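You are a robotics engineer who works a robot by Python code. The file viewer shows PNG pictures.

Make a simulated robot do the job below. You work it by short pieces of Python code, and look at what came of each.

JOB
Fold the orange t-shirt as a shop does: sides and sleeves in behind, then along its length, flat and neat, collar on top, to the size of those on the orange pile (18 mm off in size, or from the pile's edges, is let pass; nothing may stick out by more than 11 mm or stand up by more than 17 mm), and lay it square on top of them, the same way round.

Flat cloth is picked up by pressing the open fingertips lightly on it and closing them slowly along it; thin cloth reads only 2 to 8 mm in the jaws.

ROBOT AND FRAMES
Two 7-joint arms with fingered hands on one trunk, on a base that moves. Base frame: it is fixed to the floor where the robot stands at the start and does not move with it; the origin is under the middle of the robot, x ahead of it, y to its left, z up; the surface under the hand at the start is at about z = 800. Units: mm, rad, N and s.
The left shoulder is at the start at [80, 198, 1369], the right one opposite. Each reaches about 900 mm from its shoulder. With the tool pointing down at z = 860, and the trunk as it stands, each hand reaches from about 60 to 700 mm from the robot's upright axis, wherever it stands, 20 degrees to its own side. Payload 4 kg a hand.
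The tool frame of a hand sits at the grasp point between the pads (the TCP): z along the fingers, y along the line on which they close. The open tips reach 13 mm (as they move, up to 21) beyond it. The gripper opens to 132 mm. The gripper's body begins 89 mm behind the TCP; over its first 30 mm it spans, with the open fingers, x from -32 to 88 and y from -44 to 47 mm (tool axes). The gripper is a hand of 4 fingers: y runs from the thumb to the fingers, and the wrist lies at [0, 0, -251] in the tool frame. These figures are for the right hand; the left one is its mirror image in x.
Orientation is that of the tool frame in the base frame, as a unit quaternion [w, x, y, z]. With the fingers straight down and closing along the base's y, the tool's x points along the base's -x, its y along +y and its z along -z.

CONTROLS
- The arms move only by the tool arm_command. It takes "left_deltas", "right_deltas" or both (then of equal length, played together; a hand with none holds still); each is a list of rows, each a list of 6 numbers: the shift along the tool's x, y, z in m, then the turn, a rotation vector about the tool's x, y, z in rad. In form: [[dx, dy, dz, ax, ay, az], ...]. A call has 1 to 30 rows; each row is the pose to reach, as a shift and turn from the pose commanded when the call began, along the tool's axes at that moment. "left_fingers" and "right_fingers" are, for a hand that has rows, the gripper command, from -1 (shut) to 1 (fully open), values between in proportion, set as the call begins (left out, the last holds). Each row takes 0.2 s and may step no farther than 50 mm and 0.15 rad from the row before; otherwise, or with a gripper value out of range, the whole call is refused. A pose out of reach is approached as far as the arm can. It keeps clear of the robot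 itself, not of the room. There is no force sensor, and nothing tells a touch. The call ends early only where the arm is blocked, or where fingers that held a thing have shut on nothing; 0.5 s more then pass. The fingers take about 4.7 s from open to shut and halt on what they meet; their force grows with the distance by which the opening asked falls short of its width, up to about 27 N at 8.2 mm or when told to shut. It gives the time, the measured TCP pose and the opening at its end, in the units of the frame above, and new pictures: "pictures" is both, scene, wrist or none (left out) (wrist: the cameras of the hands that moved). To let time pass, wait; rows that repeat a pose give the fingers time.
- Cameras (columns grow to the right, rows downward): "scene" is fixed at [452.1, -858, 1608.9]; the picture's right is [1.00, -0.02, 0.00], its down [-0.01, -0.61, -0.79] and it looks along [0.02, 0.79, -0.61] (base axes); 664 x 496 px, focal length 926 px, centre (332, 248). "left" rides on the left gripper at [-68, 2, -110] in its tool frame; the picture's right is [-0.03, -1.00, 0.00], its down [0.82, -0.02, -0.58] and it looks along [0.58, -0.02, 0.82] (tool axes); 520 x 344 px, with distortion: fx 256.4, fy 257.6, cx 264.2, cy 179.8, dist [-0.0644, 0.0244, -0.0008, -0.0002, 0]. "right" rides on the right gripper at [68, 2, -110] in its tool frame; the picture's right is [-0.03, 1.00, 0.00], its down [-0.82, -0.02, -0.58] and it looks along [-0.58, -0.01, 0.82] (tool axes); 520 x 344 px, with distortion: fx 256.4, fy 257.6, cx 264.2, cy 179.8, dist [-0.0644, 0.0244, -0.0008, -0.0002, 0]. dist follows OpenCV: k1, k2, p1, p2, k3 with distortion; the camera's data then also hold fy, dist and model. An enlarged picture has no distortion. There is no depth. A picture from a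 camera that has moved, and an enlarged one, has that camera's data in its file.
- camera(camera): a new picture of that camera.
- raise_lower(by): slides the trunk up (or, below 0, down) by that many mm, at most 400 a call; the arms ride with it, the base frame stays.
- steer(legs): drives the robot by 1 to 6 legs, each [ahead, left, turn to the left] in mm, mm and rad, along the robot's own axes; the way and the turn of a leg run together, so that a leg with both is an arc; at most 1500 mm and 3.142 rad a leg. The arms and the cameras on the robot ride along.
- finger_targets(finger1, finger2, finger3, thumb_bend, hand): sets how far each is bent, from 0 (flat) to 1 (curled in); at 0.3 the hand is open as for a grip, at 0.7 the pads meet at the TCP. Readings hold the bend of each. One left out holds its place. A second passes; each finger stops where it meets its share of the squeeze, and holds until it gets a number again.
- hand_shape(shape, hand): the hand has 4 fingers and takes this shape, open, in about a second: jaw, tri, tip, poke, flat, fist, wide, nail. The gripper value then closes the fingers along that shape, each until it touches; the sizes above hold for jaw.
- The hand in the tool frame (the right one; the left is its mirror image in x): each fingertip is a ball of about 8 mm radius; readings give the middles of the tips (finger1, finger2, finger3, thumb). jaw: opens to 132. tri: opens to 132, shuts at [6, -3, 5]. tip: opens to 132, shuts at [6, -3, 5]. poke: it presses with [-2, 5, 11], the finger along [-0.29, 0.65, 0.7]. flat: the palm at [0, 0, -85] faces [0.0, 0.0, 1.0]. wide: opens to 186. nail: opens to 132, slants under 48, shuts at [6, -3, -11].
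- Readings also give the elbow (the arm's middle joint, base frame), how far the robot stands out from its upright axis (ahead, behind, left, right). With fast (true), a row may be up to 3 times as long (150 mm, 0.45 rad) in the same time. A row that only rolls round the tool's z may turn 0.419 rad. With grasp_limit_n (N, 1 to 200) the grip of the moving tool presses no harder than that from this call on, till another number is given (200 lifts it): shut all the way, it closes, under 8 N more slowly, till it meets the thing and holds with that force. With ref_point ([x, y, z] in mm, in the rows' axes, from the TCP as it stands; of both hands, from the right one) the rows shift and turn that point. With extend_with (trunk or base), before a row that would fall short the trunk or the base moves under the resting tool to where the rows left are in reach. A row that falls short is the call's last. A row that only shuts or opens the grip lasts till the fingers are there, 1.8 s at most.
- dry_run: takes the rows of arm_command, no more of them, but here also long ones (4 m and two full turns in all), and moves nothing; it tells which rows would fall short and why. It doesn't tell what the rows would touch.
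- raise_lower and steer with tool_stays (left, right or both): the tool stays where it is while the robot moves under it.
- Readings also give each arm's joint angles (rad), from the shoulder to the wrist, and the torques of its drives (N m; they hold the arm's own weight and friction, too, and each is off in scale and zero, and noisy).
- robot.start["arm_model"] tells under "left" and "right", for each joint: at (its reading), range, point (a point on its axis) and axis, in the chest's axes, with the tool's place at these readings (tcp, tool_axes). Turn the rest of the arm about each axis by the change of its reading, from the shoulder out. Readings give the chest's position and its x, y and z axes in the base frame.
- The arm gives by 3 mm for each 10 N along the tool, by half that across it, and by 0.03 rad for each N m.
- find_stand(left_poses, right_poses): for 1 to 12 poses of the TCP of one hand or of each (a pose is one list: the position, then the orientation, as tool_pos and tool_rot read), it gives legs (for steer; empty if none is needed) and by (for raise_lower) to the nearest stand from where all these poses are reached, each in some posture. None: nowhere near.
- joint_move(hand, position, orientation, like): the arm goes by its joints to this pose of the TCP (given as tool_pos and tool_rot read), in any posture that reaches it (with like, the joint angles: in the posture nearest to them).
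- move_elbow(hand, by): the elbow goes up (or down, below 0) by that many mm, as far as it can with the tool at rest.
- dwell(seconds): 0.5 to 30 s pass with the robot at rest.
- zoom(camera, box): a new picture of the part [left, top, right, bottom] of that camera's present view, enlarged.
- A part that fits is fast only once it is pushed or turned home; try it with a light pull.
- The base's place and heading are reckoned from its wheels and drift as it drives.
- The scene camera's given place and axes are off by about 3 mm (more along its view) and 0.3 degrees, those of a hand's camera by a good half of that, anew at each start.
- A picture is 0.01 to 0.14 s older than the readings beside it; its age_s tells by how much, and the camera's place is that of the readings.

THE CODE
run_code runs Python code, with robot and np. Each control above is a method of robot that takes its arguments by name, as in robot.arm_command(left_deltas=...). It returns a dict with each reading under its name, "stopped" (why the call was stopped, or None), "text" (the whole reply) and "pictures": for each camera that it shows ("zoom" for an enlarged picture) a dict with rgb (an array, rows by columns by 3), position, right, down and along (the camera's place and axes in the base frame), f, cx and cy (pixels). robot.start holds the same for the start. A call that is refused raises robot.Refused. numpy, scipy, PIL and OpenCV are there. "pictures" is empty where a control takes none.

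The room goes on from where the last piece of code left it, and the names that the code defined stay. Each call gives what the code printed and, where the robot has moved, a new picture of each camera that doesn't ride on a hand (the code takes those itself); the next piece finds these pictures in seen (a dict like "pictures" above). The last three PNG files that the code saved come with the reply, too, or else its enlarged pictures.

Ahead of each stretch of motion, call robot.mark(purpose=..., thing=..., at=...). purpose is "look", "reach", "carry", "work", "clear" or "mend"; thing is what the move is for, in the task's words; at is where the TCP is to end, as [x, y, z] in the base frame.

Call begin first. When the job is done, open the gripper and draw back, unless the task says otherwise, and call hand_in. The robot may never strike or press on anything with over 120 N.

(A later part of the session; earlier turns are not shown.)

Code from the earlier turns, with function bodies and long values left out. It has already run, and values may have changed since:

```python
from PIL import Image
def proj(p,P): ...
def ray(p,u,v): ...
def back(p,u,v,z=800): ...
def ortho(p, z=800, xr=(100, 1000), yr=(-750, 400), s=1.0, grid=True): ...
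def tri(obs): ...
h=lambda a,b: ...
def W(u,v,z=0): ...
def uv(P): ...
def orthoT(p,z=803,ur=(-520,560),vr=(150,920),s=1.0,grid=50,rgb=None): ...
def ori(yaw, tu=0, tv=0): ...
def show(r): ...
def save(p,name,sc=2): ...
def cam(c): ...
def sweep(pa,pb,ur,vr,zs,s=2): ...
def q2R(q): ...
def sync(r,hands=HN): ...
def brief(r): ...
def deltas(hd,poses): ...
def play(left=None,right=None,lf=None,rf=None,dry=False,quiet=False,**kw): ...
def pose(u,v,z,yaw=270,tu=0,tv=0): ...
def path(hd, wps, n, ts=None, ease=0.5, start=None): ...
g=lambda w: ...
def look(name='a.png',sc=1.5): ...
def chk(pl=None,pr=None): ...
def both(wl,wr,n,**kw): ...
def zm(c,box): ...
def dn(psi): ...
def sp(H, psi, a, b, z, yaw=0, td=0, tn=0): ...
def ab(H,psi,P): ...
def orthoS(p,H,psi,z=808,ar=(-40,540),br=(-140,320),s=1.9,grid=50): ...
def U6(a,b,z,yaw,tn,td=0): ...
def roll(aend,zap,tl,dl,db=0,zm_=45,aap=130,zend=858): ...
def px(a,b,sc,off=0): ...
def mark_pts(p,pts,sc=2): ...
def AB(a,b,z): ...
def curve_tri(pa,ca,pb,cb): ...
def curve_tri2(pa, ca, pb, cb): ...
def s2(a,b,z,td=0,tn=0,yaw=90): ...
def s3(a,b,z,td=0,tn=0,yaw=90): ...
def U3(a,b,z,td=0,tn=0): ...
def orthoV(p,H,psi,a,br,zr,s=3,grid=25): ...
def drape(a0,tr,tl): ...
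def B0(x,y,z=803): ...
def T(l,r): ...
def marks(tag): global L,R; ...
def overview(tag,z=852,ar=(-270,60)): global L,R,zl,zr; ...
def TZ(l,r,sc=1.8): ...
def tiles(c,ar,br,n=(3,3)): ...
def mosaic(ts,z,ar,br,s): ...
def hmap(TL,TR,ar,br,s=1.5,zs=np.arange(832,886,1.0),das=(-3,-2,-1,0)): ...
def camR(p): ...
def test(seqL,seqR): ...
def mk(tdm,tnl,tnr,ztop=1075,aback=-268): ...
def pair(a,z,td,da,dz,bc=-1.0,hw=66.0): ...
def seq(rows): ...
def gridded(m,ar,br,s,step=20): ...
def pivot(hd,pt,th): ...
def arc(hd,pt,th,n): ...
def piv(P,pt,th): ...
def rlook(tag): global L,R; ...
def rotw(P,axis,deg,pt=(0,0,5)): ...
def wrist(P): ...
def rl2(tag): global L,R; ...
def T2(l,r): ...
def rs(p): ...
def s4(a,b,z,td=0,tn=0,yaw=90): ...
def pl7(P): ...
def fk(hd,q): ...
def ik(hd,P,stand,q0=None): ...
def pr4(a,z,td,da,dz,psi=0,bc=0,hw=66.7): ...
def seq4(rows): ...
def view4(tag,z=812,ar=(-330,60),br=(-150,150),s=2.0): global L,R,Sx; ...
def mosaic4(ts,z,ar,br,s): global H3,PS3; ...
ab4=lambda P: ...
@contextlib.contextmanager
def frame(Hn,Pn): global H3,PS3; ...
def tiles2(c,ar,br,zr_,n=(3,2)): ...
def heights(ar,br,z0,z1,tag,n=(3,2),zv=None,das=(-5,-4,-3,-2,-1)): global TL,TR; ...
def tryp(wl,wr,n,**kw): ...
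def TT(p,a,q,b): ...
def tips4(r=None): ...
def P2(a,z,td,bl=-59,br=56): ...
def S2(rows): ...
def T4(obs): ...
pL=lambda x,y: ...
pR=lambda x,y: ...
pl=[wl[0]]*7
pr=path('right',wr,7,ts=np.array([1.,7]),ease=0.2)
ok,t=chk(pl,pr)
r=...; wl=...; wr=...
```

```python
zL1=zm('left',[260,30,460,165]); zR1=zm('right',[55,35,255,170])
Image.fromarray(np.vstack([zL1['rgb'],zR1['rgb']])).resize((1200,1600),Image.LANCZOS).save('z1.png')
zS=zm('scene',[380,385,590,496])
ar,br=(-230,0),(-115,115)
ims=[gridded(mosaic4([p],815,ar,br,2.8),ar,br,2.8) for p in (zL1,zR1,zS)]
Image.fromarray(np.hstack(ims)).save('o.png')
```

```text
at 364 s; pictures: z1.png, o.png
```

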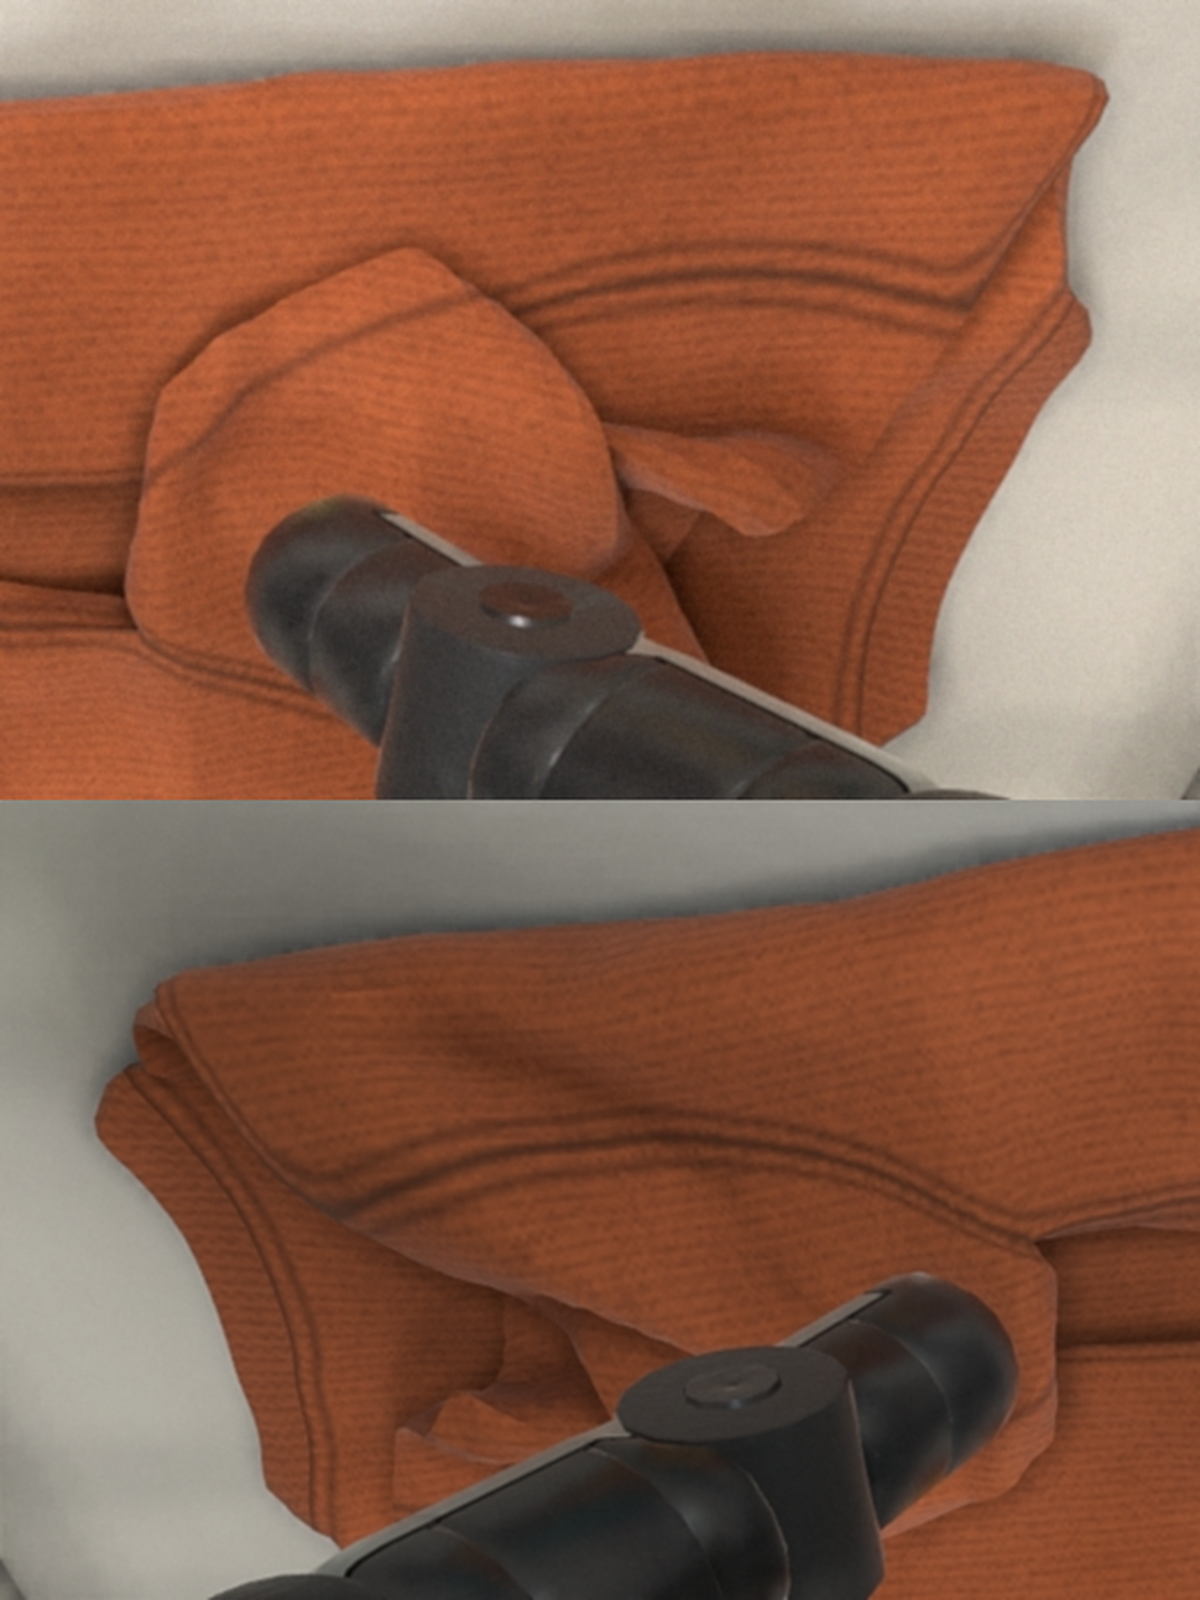

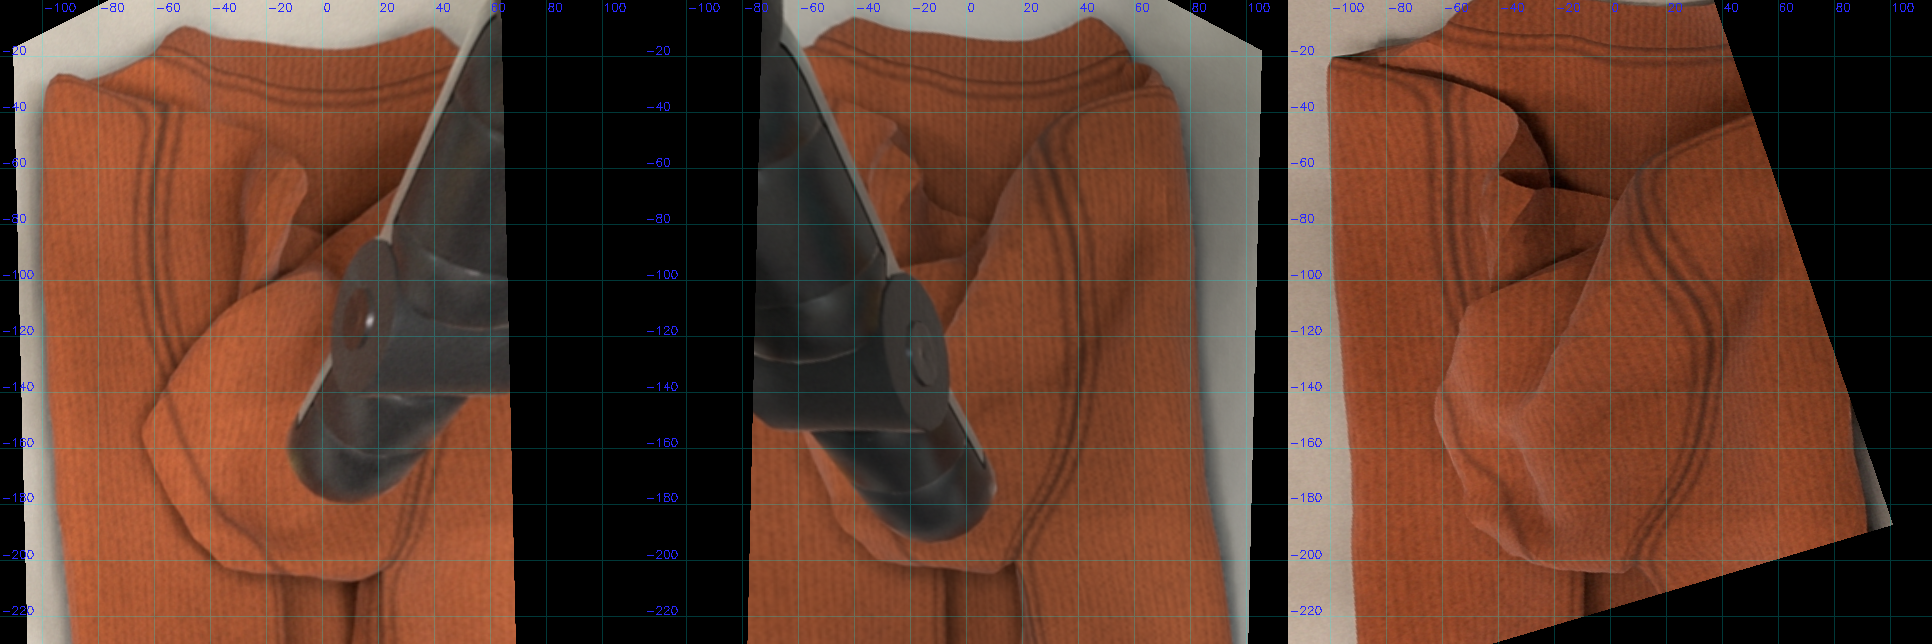

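```python
wl=[s4(-170,-150,1000,0,-6,yaw=50),s4(-115,-200,940,0,-10,yaw=8)]
wr=[s4(-200,10,960,0,3,yaw=55),s4(-168,-50,862,0,2,yaw=28)]
robot.mark(purpose='mend',thing='orange t-shirt right sleeve',at=[float(x) for x in wr[-1][0]])
r=both(wl,wr,14,rf=g(32))
tips4(); view4('a',z=815,ar=(-260,0),s=2.2)
zs=zm('scene',[370,370,570,496]); Image.fromarray(zs['rgb']).resize((1100,822),Image.LANCZOS).save('z2.png')
```

```text
t 368.3 stopped None chest [76.4, 19.2, 1394.1]
left uvz [245.3 639.1 939.8] err [ 0.3 -0.9 -0.2] rot [0.    0.001 0.004] w 35.6 tips [[-17.7, 26.2, 5.2], [19.4, 26.1, 4.7], [18.6, -26.1, 5.3], [-18.1, -25.1, 4.9]] 
   q [0.103, 0.138, 0.944, 0.635, 2.571, 2.145, -2.241] tq [0.49, 13.93, 13.66, 6.56, 0.19, 0.21, -0.03]
right uvz [ 95.1 587.9 861.8] err [ 0.1  0.9 -0.2] rot [-0.001 -0.004 -0.004] w 31.1 tips [[17.7, 23.6, 5.3], [-17.9, 24.2, 5.7], [-17.9, -23.2, 5.2], [18.0, -23.4, 5.3]] 
   q [-0.504, 0.367, 0.368, 0.88, 2.534, 1.948, 0.949] tq [-0.75, 15.39, 12.69, 7.44, -0.11, 0.03, -0.01]
left [[-102.2, -227.4, 929.8], [-138.9, -222.2, 931.2], [-130.6, -171.3, 939.5], [-94.4, -177.5, 938.8]]
right [[-193.7, -62.9, 856.9], [-162.5, -80.0, 857.0], [-140.4, -38.1, 856.3], [-172.1, -21.2, 855.6]]
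at 368 s; pictures: scene, a.png, ao.png, z2.png
```

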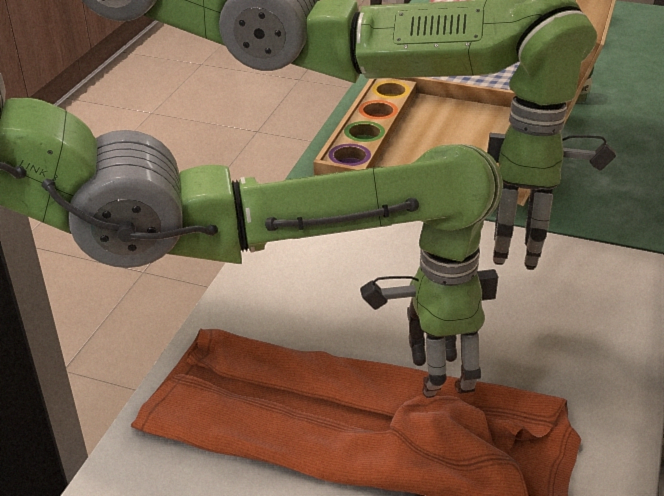

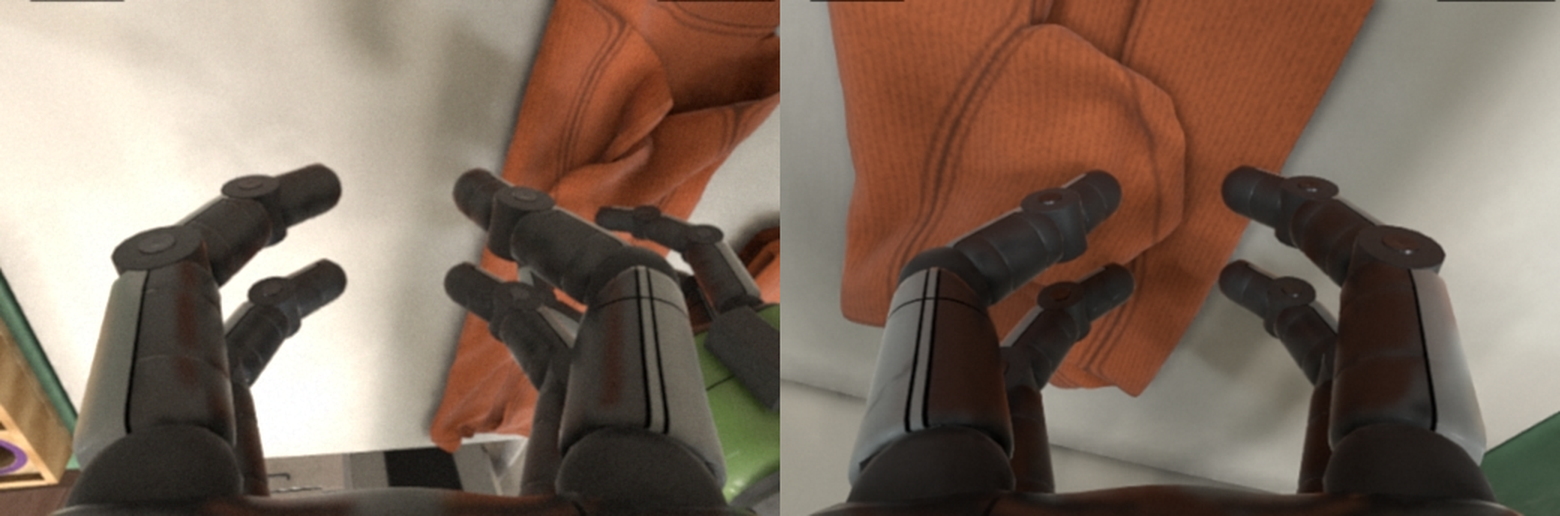

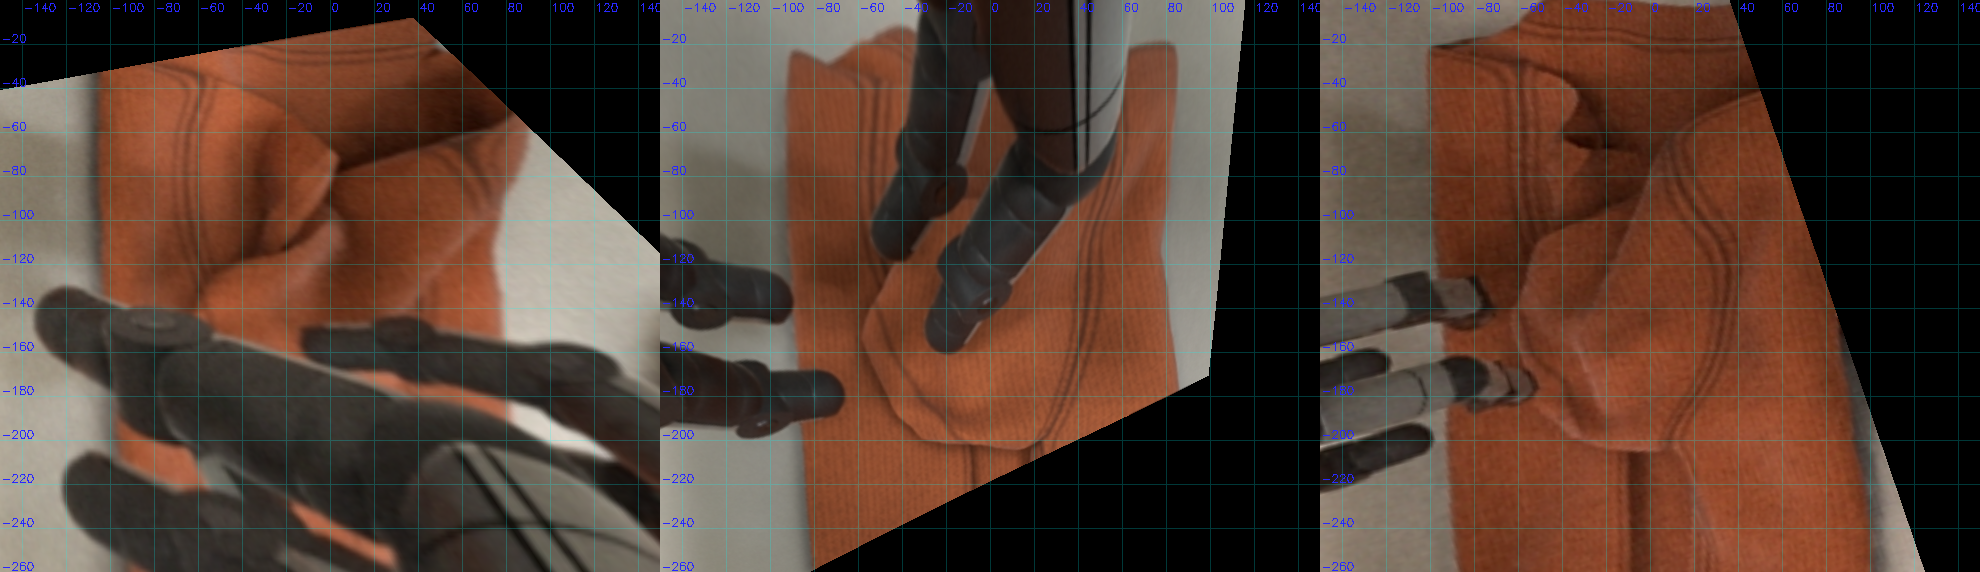

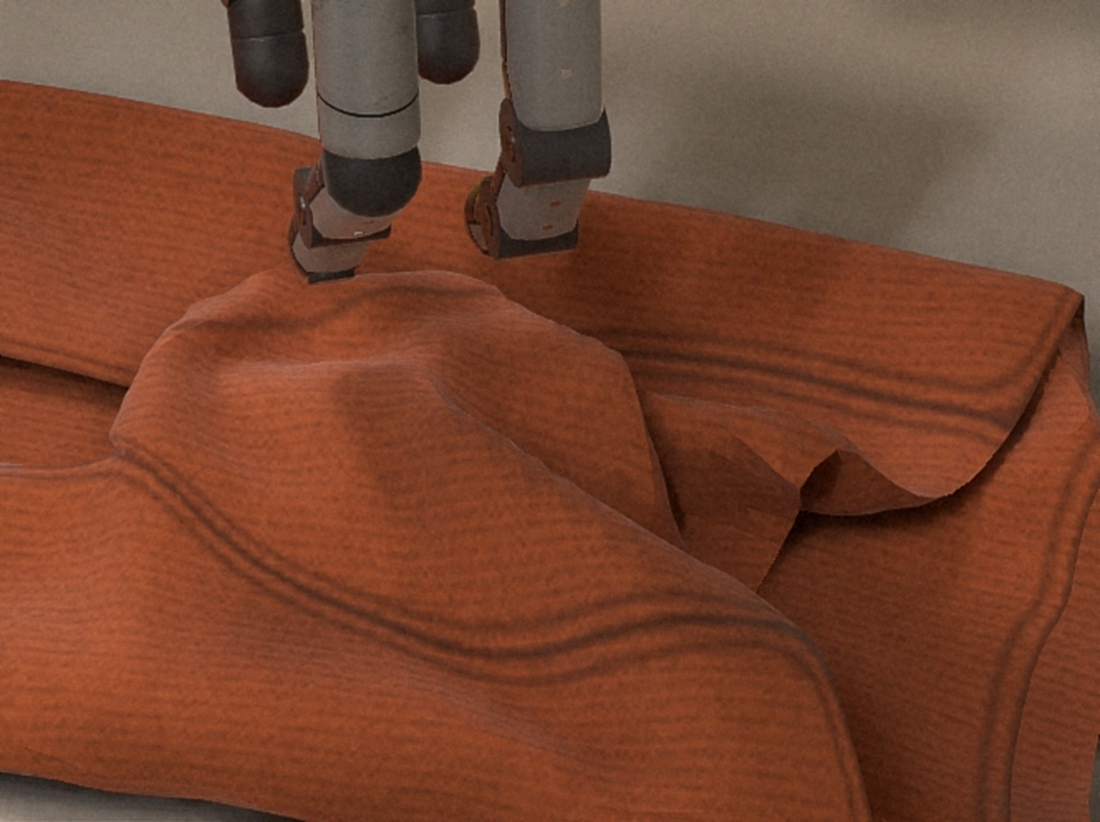

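```python
wr=[s4(-169,-53,824,-2,-4.5,yaw=26)]
robot.mark(purpose='mend',thing='orange t-shirt right sleeve',at=[float(x) for x in wr[-1][0]])
wl=[s4(-115,-215,940,0,-12,yaw=8)]
r=both(wl,wr,5)
tips4(); L,R=look('a.png')
zr=zm('right',[160,50,360,260]); zl=zm('left',[300,40,480,200])
Image.fromarray(zr['rgb']).resize((1200,800),Image.LANCZOS).save('z1.png'); Image.fromarray(zl['rgb']).resize((1200,800),Image.LANCZOS).save('z2.png')
```

```text
t 369.8 stopped None chest [76.5, 19.4, 1394.1]
left uvz [260.2 639.8 940.1] err [ 0.2 -0.2  0.1] rot [-0.006  0.002  0.005] w 35.6 tips [[-17.7, 26.2, 5.2], [19.4, 26.1, 4.7], [18.6, -26.1, 5.3], [-18.1, -25.1, 4.9]] 
   q [0.15, 0.148, 0.934, 0.628, 2.606, 2.145, -2.283] tq [0.33, 13.9, 13.68, 6.77, 0.2, 0.23, 0.0]
right uvz [ 98.3 587.  824.1] err [0.3 1.  0.1] rot [-0.    -0.004  0.003] w 31.1 tips [[17.7, 23.6, 5.3], [-17.9, 24.2, 5.7], [-17.9, -23.2, 5.2], [18.0, -23.4, 5.3]] 
   q [-0.567, 0.473, 0.241, 0.761, 2.492, 1.794, 1.122] tq [-0.4, 15.98, 11.42, 6.58, -0.23, -0.15, 0.02]
left [[-101.4, -242.0, 929.2], [-138.1, -236.8, 930.6], [-129.9, -186.2, 940.7], [-93.7, -192.4, 940.0]]
right [[-194.1, -66.1, 816.8], [-162.4, -82.3, 816.2], [-141.6, -40.0, 820.9], [-173.7, -24.0, 821.0]]
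at 370 s; pictures: scene, a.png, z1.png, z2.png
```

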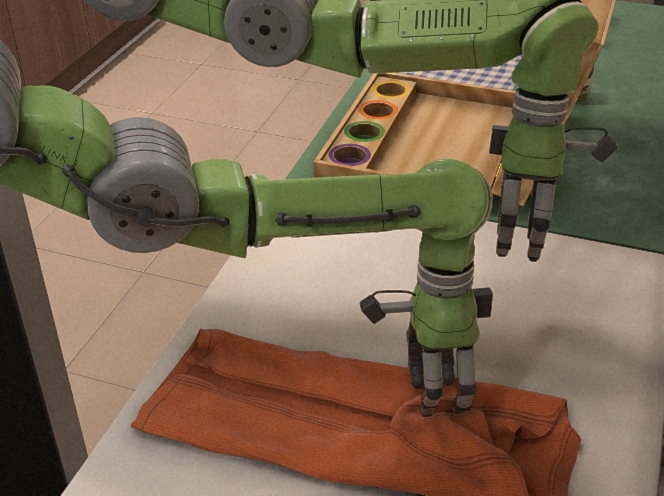

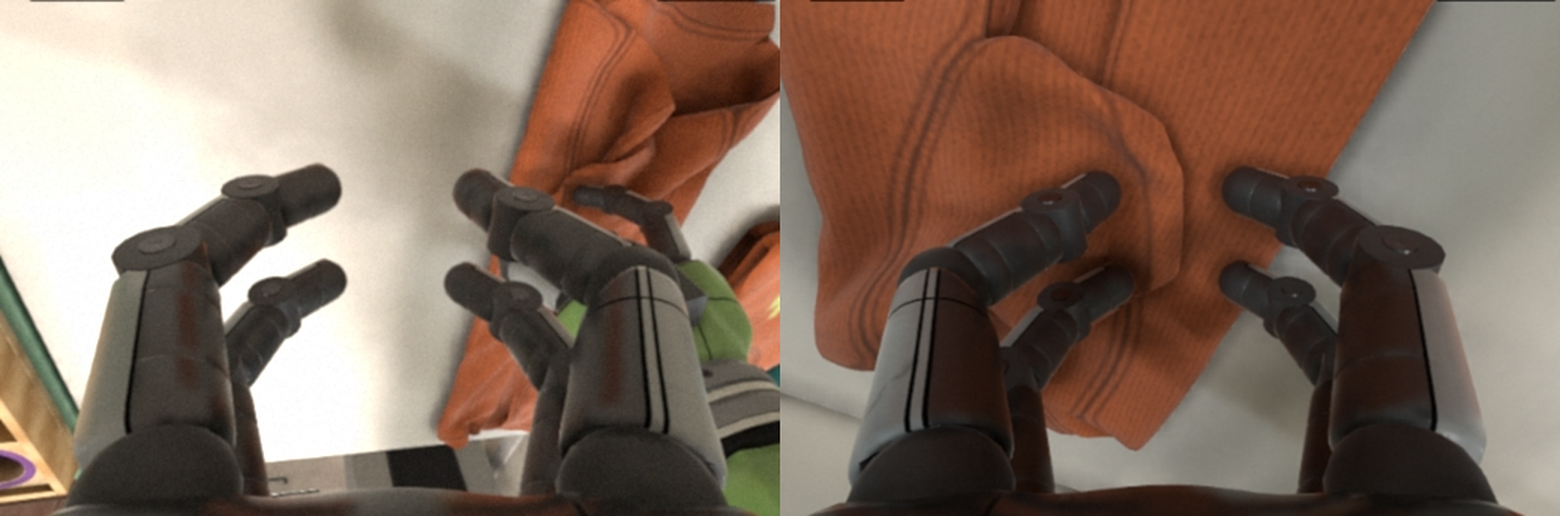

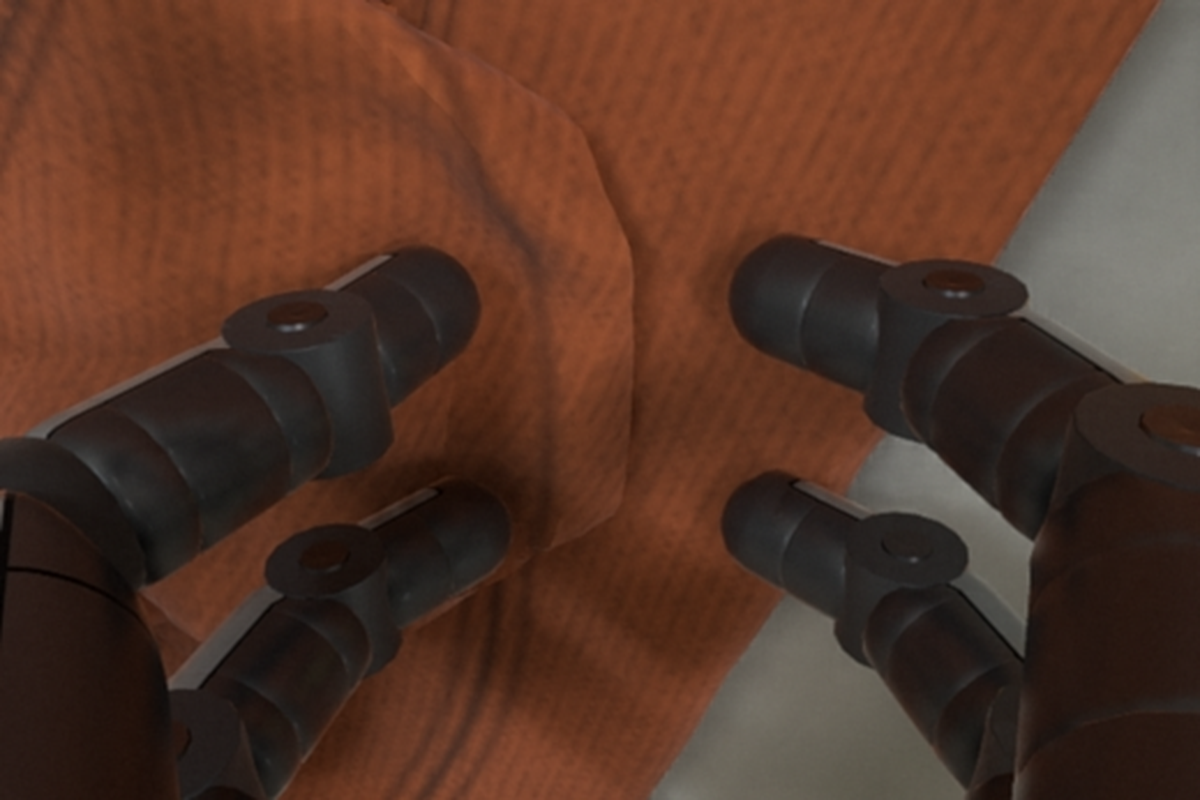

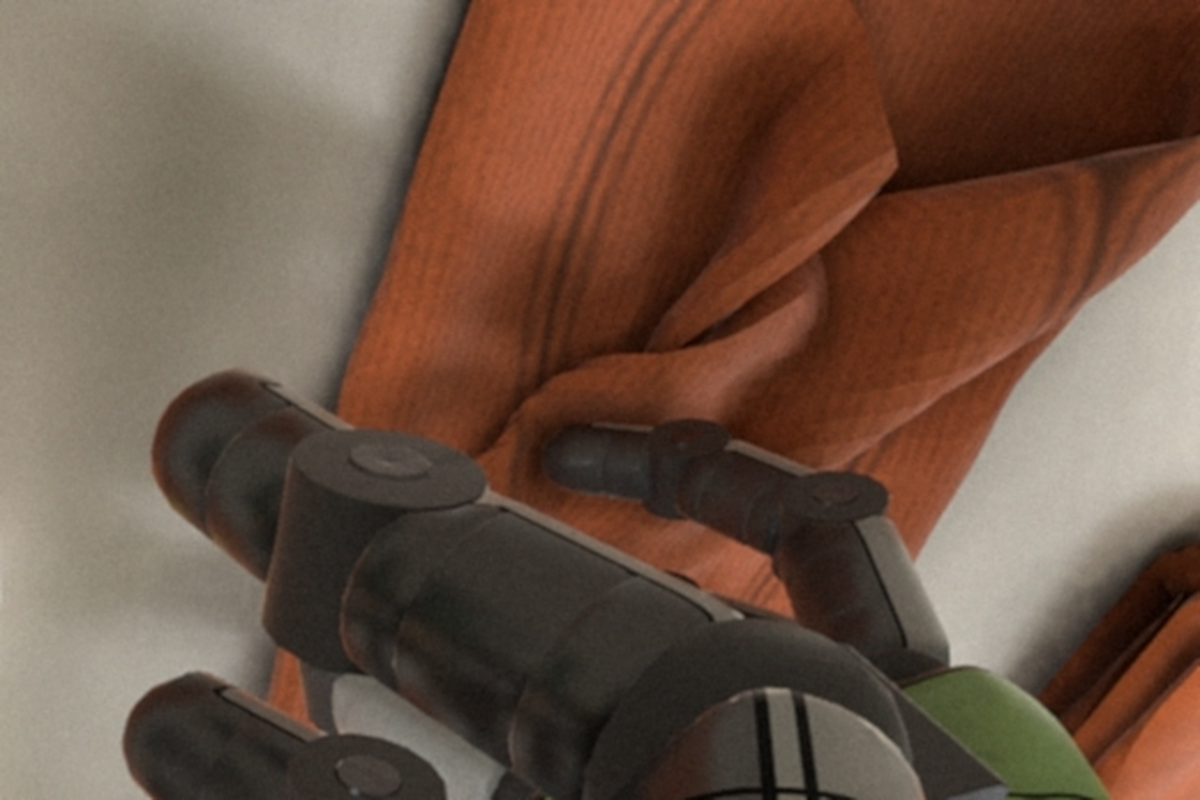

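```python
wr=[s4(-167.5,-50,822.6,0,0.5,yaw=26),s4(-163,-41,823,0,2,yaw=26)]
robot.mark(purpose='mend',thing='orange t-shirt right sleeve',at=[float(x) for x in wr[-1][0]])
pr=path('right',wr,6,ts=np.array([2.,6]),ease=0)+[wr[-1]]
ok,t=chk(None,pr); print(ok,t)
if ok:
    r=play(None,pr,rf=-1); tips4(); L,R=look('a.png')
    zr=zm('right',[160,50,360,260])
    Image.fromarray(zr['rgb']).resize((1200,800),Image.LANCZOS).save('z1.png')
```

```text
True 
t 371.8 stopped None chest [76.3, 19.4, 1394.1]
left uvz [260.1 639.7 940.1] err [ 0.1 -0.3  0.1] rot [-0.006  0.002  0.005] w 35.6 tips [[-17.7, 26.2, 5.2], [19.4, 26.1, 4.7], [18.6, -26.1, 5.3], [-18.1, -25.1, 4.9]] 
   q [0.15, 0.148, 0.934, 0.627, 2.606, 2.143, -2.283] tq [0.68, 14.43, 13.52, 6.48, 0.25, 0.18, -0.06]
right uvz [ 86.4 592.9 823.2] err [0.4 0.9 0.2] rot [-0.     0.    -0.001] w 0.0 tips [[17.8, 4.8, 6.8], [-17.8, 4.7, 7.9], [-17.7, -4.6, 6.8], [18.6, -5.7, 6.4]] 
   q [-0.483, 0.431, 0.257, 0.81, 2.618, 1.78, 1.038] tq [-0.17, 15.56, 11.85, 6.82, -0.14, -0.1, 0.02]
left [[-101.5, -241.9, 929.2], [-138.2, -236.7, 930.6], [-129.9, -186.1, 940.7], [-93.8, -192.3, 940.0]]
right [[-180.2, -38.2, 816.3], [-148.1, -53.7, 815.7], [-144.2, -45.2, 816.5], [-176.3, -28.4, 816.3]]
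at 372 s; pictures: scene, a.png, z1.png
```

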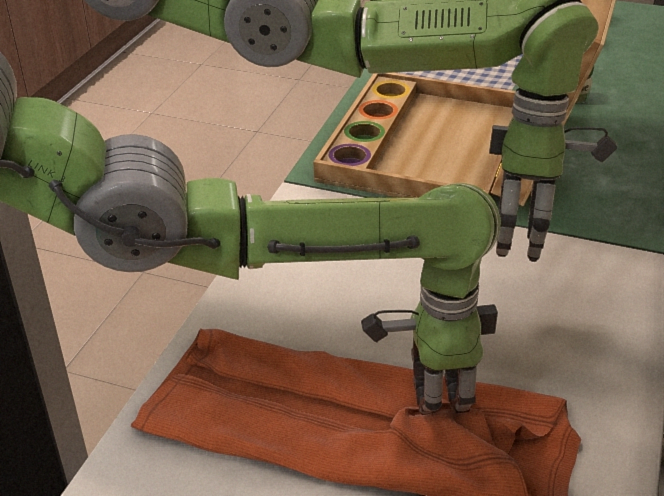

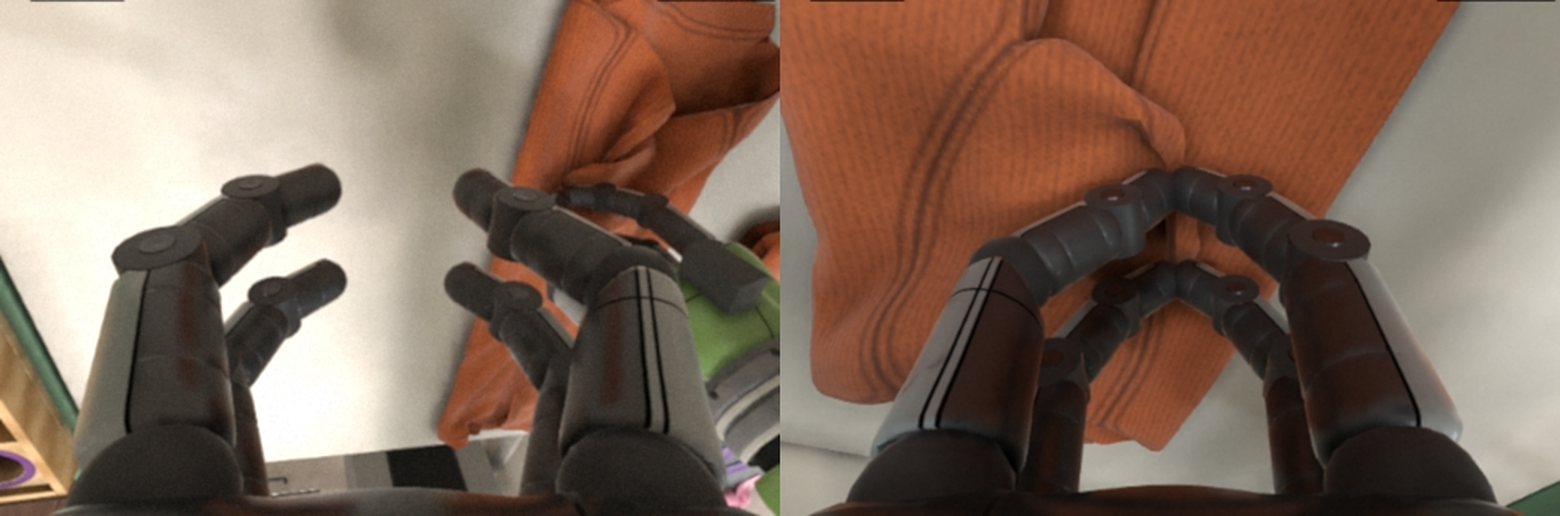

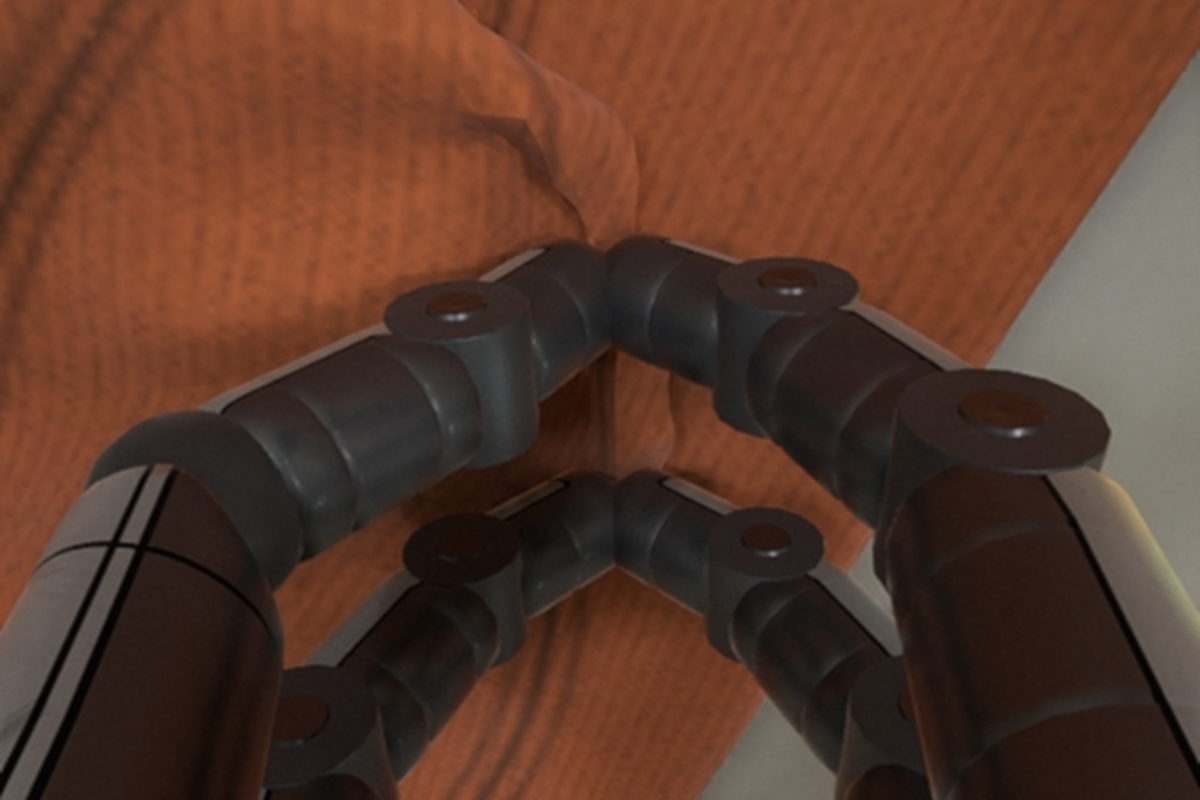

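```python
wr=[s4(-163,-42,836,0,0,yaw=26),s4(-165,-46,838,-2,-4,yaw=26)]
robot.mark(purpose='mend',thing='orange t-shirt right sleeve',at=[float(x) for x in wr[-1][0]])
pr=path('right',wr,5,ts=np.array([1.5,5]),ease=0)
ok,t=chk(None,pr); print(ok,t)
if ok:
    r=play(None,pr,rf=g(30)); tips4(); view4('a',z=812,ar=(-260,0),s=2.2)
    zr=zm('right',[160,50,360,260])
    Image.fromarray(zr['rgb']).resize((1200,800),Image.LANCZOS).save('z1.png')
```

```text
True 
t 373.1 stopped None chest [76.2, 19.5, 1394.1]
left uvz [260.1 639.5 940.3] err [ 0.1 -0.5  0.3] rot [-0.006  0.002  0.005] w 35.6 tips [[-17.7, 26.2, 5.2], [19.4, 26.1, 4.7], [18.6, -26.1, 5.3], [-18.1, -25.1, 4.9]] 
   q [0.15, 0.148, 0.935, 0.628, 2.606, 2.145, -2.283] tq [0.49, 14.79, 13.16, 6.64, 0.26, 0.11, -0.03]
right uvz [ 91.7 590.8 838.7] err [0.7 0.8 0.7] rot [ 0.002 -0.001 -0.003] w 29.4 tips [[18.4, 23.4, 5.9], [-18.3, 22.8, 4.6], [-17.7, -23.5, 4.8], [17.7, -23.5, 5.2]] 
   q [-0.548, 0.438, 0.286, 0.801, 2.473, 1.859, 1.073] tq [0.08, 16.55, 11.9, 6.46, -0.24, 0.0, 0.02]
left [[-101.7, -241.9, 929.4], [-138.4, -236.7, 930.8], [-130.2, -186.1, 940.9], [-94.0, -192.3, 940.2]]
right [[-190.8, -59.2, 831.0], [-157.5, -74.8, 832.3], [-137.9, -33.0, 835.7], [-169.8, -17.5, 835.4]]
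at 373 s; pictures: scene, a.png, ao.png, z1.png
```

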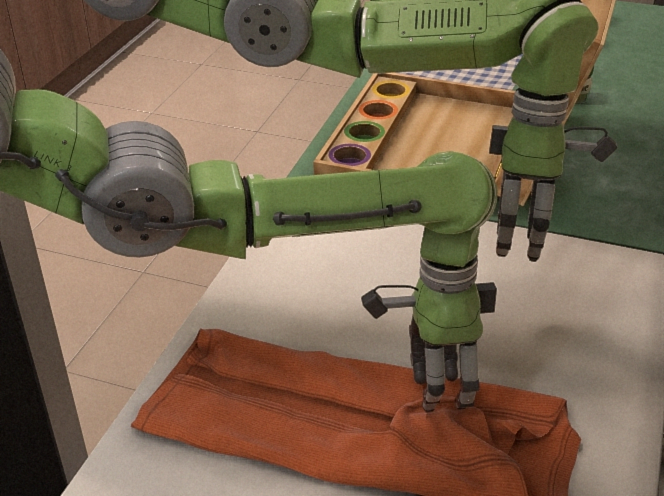

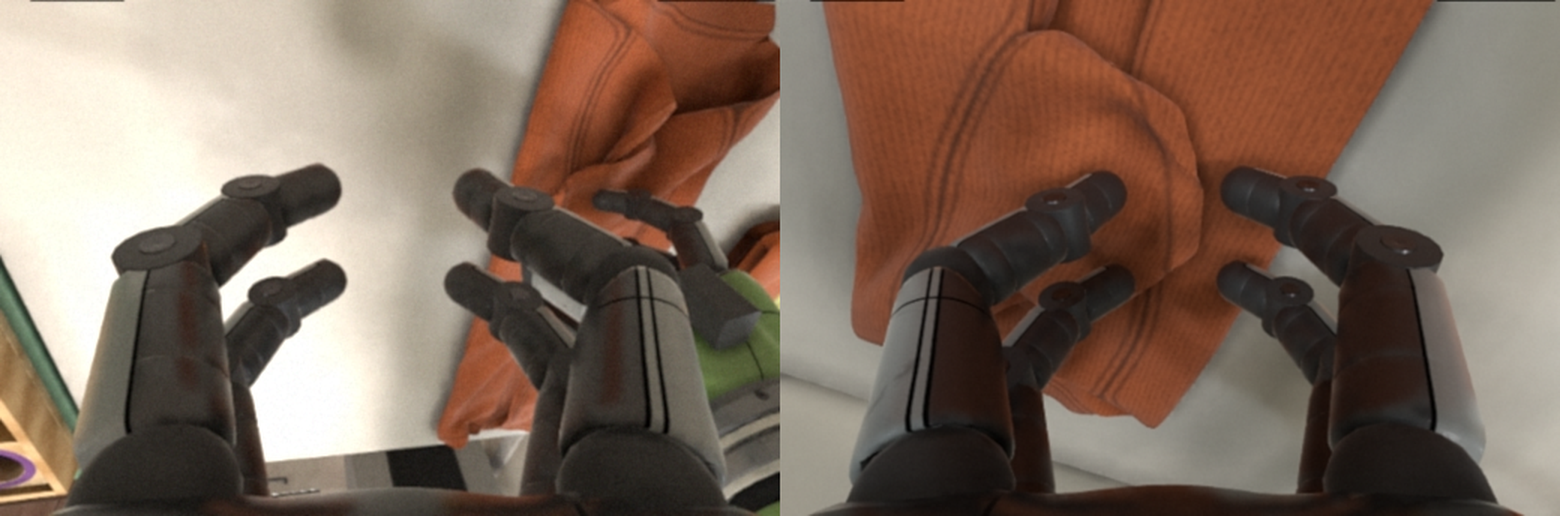

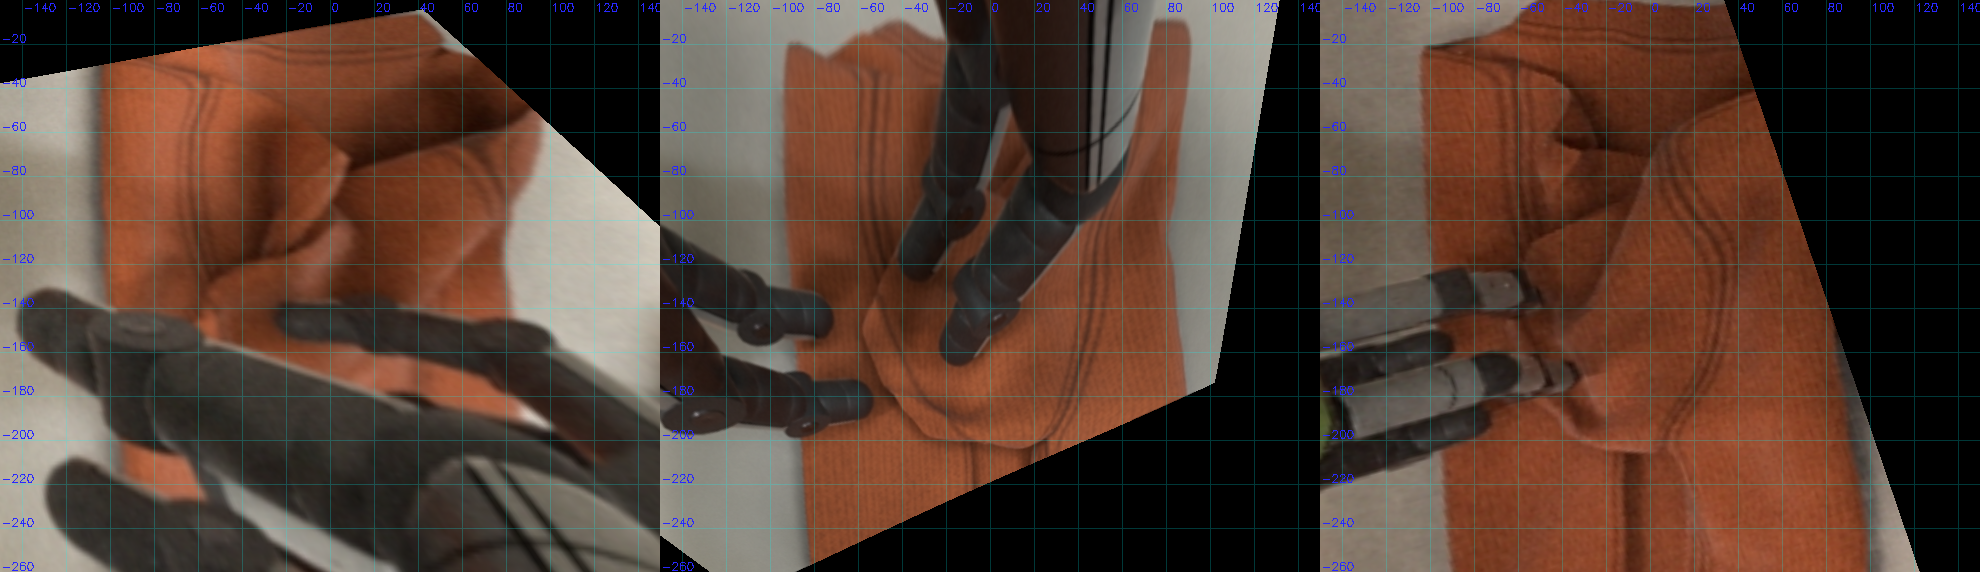

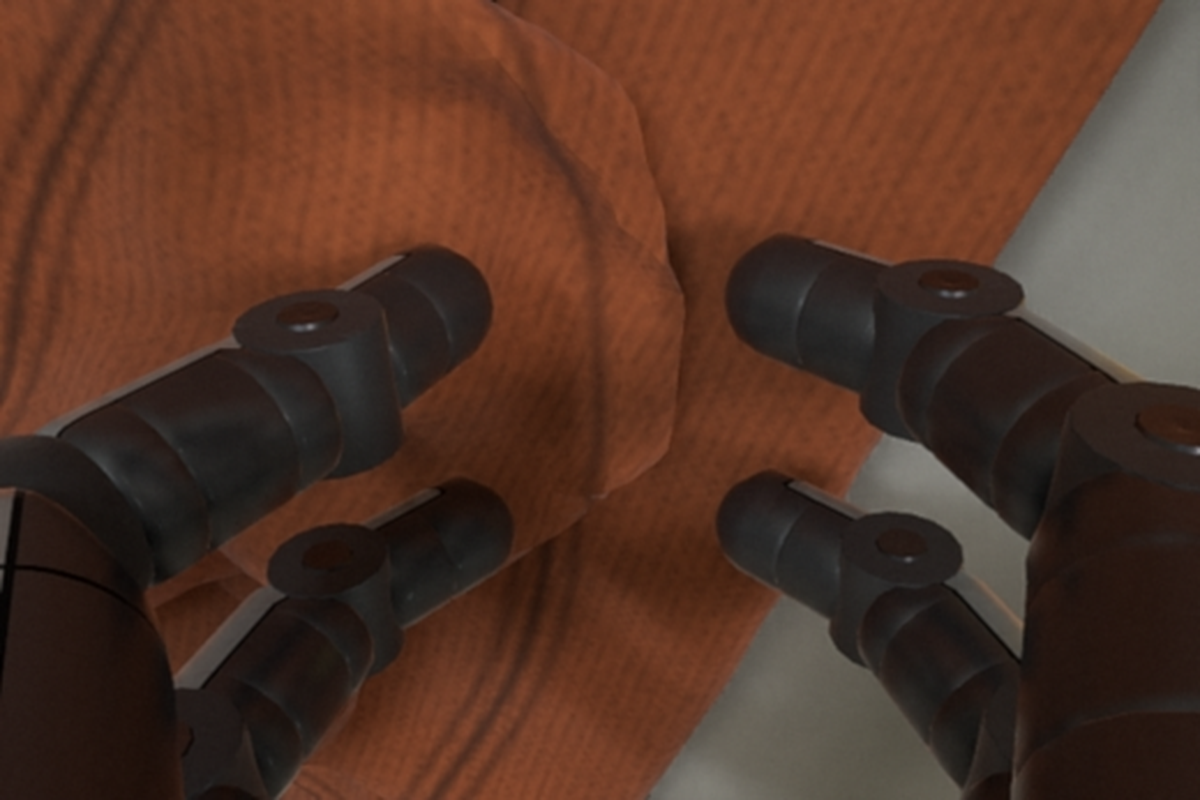

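```python
n_=np.array([np.sin(np.radians(26)),np.cos(np.radians(26))])
c0=np.array([-165,-46])+5*n_
wr=[s4(c0[0],c0[1],819.3,-3,-6.3,yaw=26)]
robot.mark(purpose='mend',thing='orange t-shirt right sleeve',at=[float(x) for x in wr[-1][0]])
pr=path('right',wr,3); ok,t=chk(None,pr); print(ok,t)
if ok:
    r=play(None,pr); tips4()
    c1=c0-15*n_
    wr=[s4(c1[0],c1[1],819.0,-3,-6.3,yaw=26)]
    pr=path('right',wr,5,ease=0)+[wr[-1]]*2
    r=play(None,pr,rf=-1); tips4(); L,R=look('a.png')
    zr=zm('right',[160,50,360,260])
    Image.fromarray(zr['rgb']).resize((1200,800),Image.LANCZOS).save('z1.png')
```

```text
True 
t 374.2 stopped None chest [75.6, 19.8, 1394.1]
left uvz [260.2 639.2 940.4] err [ 0.2 -0.8  0.4] rot [-0.006  0.002  0.005] w 35.6 tips [[-17.7, 26.2, 5.2], [19.4, 26.1, 4.7], [18.6, -26.1, 5.3], [-18.1, -25.1, 4.9]] 
   q [0.15, 0.148, 0.934, 0.628, 2.606, 2.143, -2.281] tq [0.41, 14.87, 13.14, 6.41, 0.26, 0.13, 0.02]
right uvz [ 87.4 592.8 821.1] err [0.9 0.6 1.8] rot [-0.006 -0.    -0.004] w 29.5 tips [[17.0, 23.0, 5.0], [-18.3, 22.8, 4.6], [-17.7, -23.5, 4.8], [17.7, -23.5, 5.2]] 
   q [-0.559, 0.476, 0.23, 0.757, 2.468, 1.773, 1.136] tq [0.14, 15.46, 10.62, 5.98, -0.1, -0.19, 0.05]
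left [[-102.0, -242.0, 929.5], [-138.7, -236.8, 930.9], [-130.5, -186.2, 941.0], [-94.3, -192.4, 940.3]]
right [[-187.2, -55.0, 813.2], [-155.3, -70.2, 813.8], [-135.9, -28.6, 819.3], [-167.8, -13.1, 818.8]]
t 376.0 stopped None chest [75.8, 19.7, 1394.1]
left uvz [260.2 639.5 940.2] err [ 0.2 -0.5  0.2] rot [-0.006  0.002  0.005] w 35.6 tips [[-17.7, 26.2, 5.2], [19.4, 26.1, 4.7], [18.6, -26.1, 5.3], [-18.1, -25.1, 4.9]] 
   q [0.15, 0.15, 0.934, 0.627, 2.606, 2.143, -2.281] tq [0.38, 14.83, 13.36, 6.39, 0.25, 0.19, -0.05]
right uvz [100.4 586.2 820.4] err [0.4 0.6 1.4] rot [-0.006 -0.    -0.004] w 0.0 tips [[18.1, 8.9, 6.3], [-17.9, 7.7, 6.3], [-18.1, -10.9, 6.9], [18.6, -8.7, 7.0]] 
   q [-0.588, 0.485, 0.222, 0.752, 2.468, 1.77, 1.166] tq [-0.31, 14.88, 10.44, 5.73, 0.1, -0.08, 0.01]
left [[-101.7, -242.0, 929.3], [-138.4, -236.8, 930.7], [-130.2, -186.2, 940.8], [-94.0, -192.4, 940.1]]
right [[-188.5, -54.8, 813.0], [-155.6, -69.3, 813.3], [-147.4, -52.7, 815.0], [-181.4, -38.7, 814.5]]
at 377 s; pictures: scene, a.png, z1.png
```

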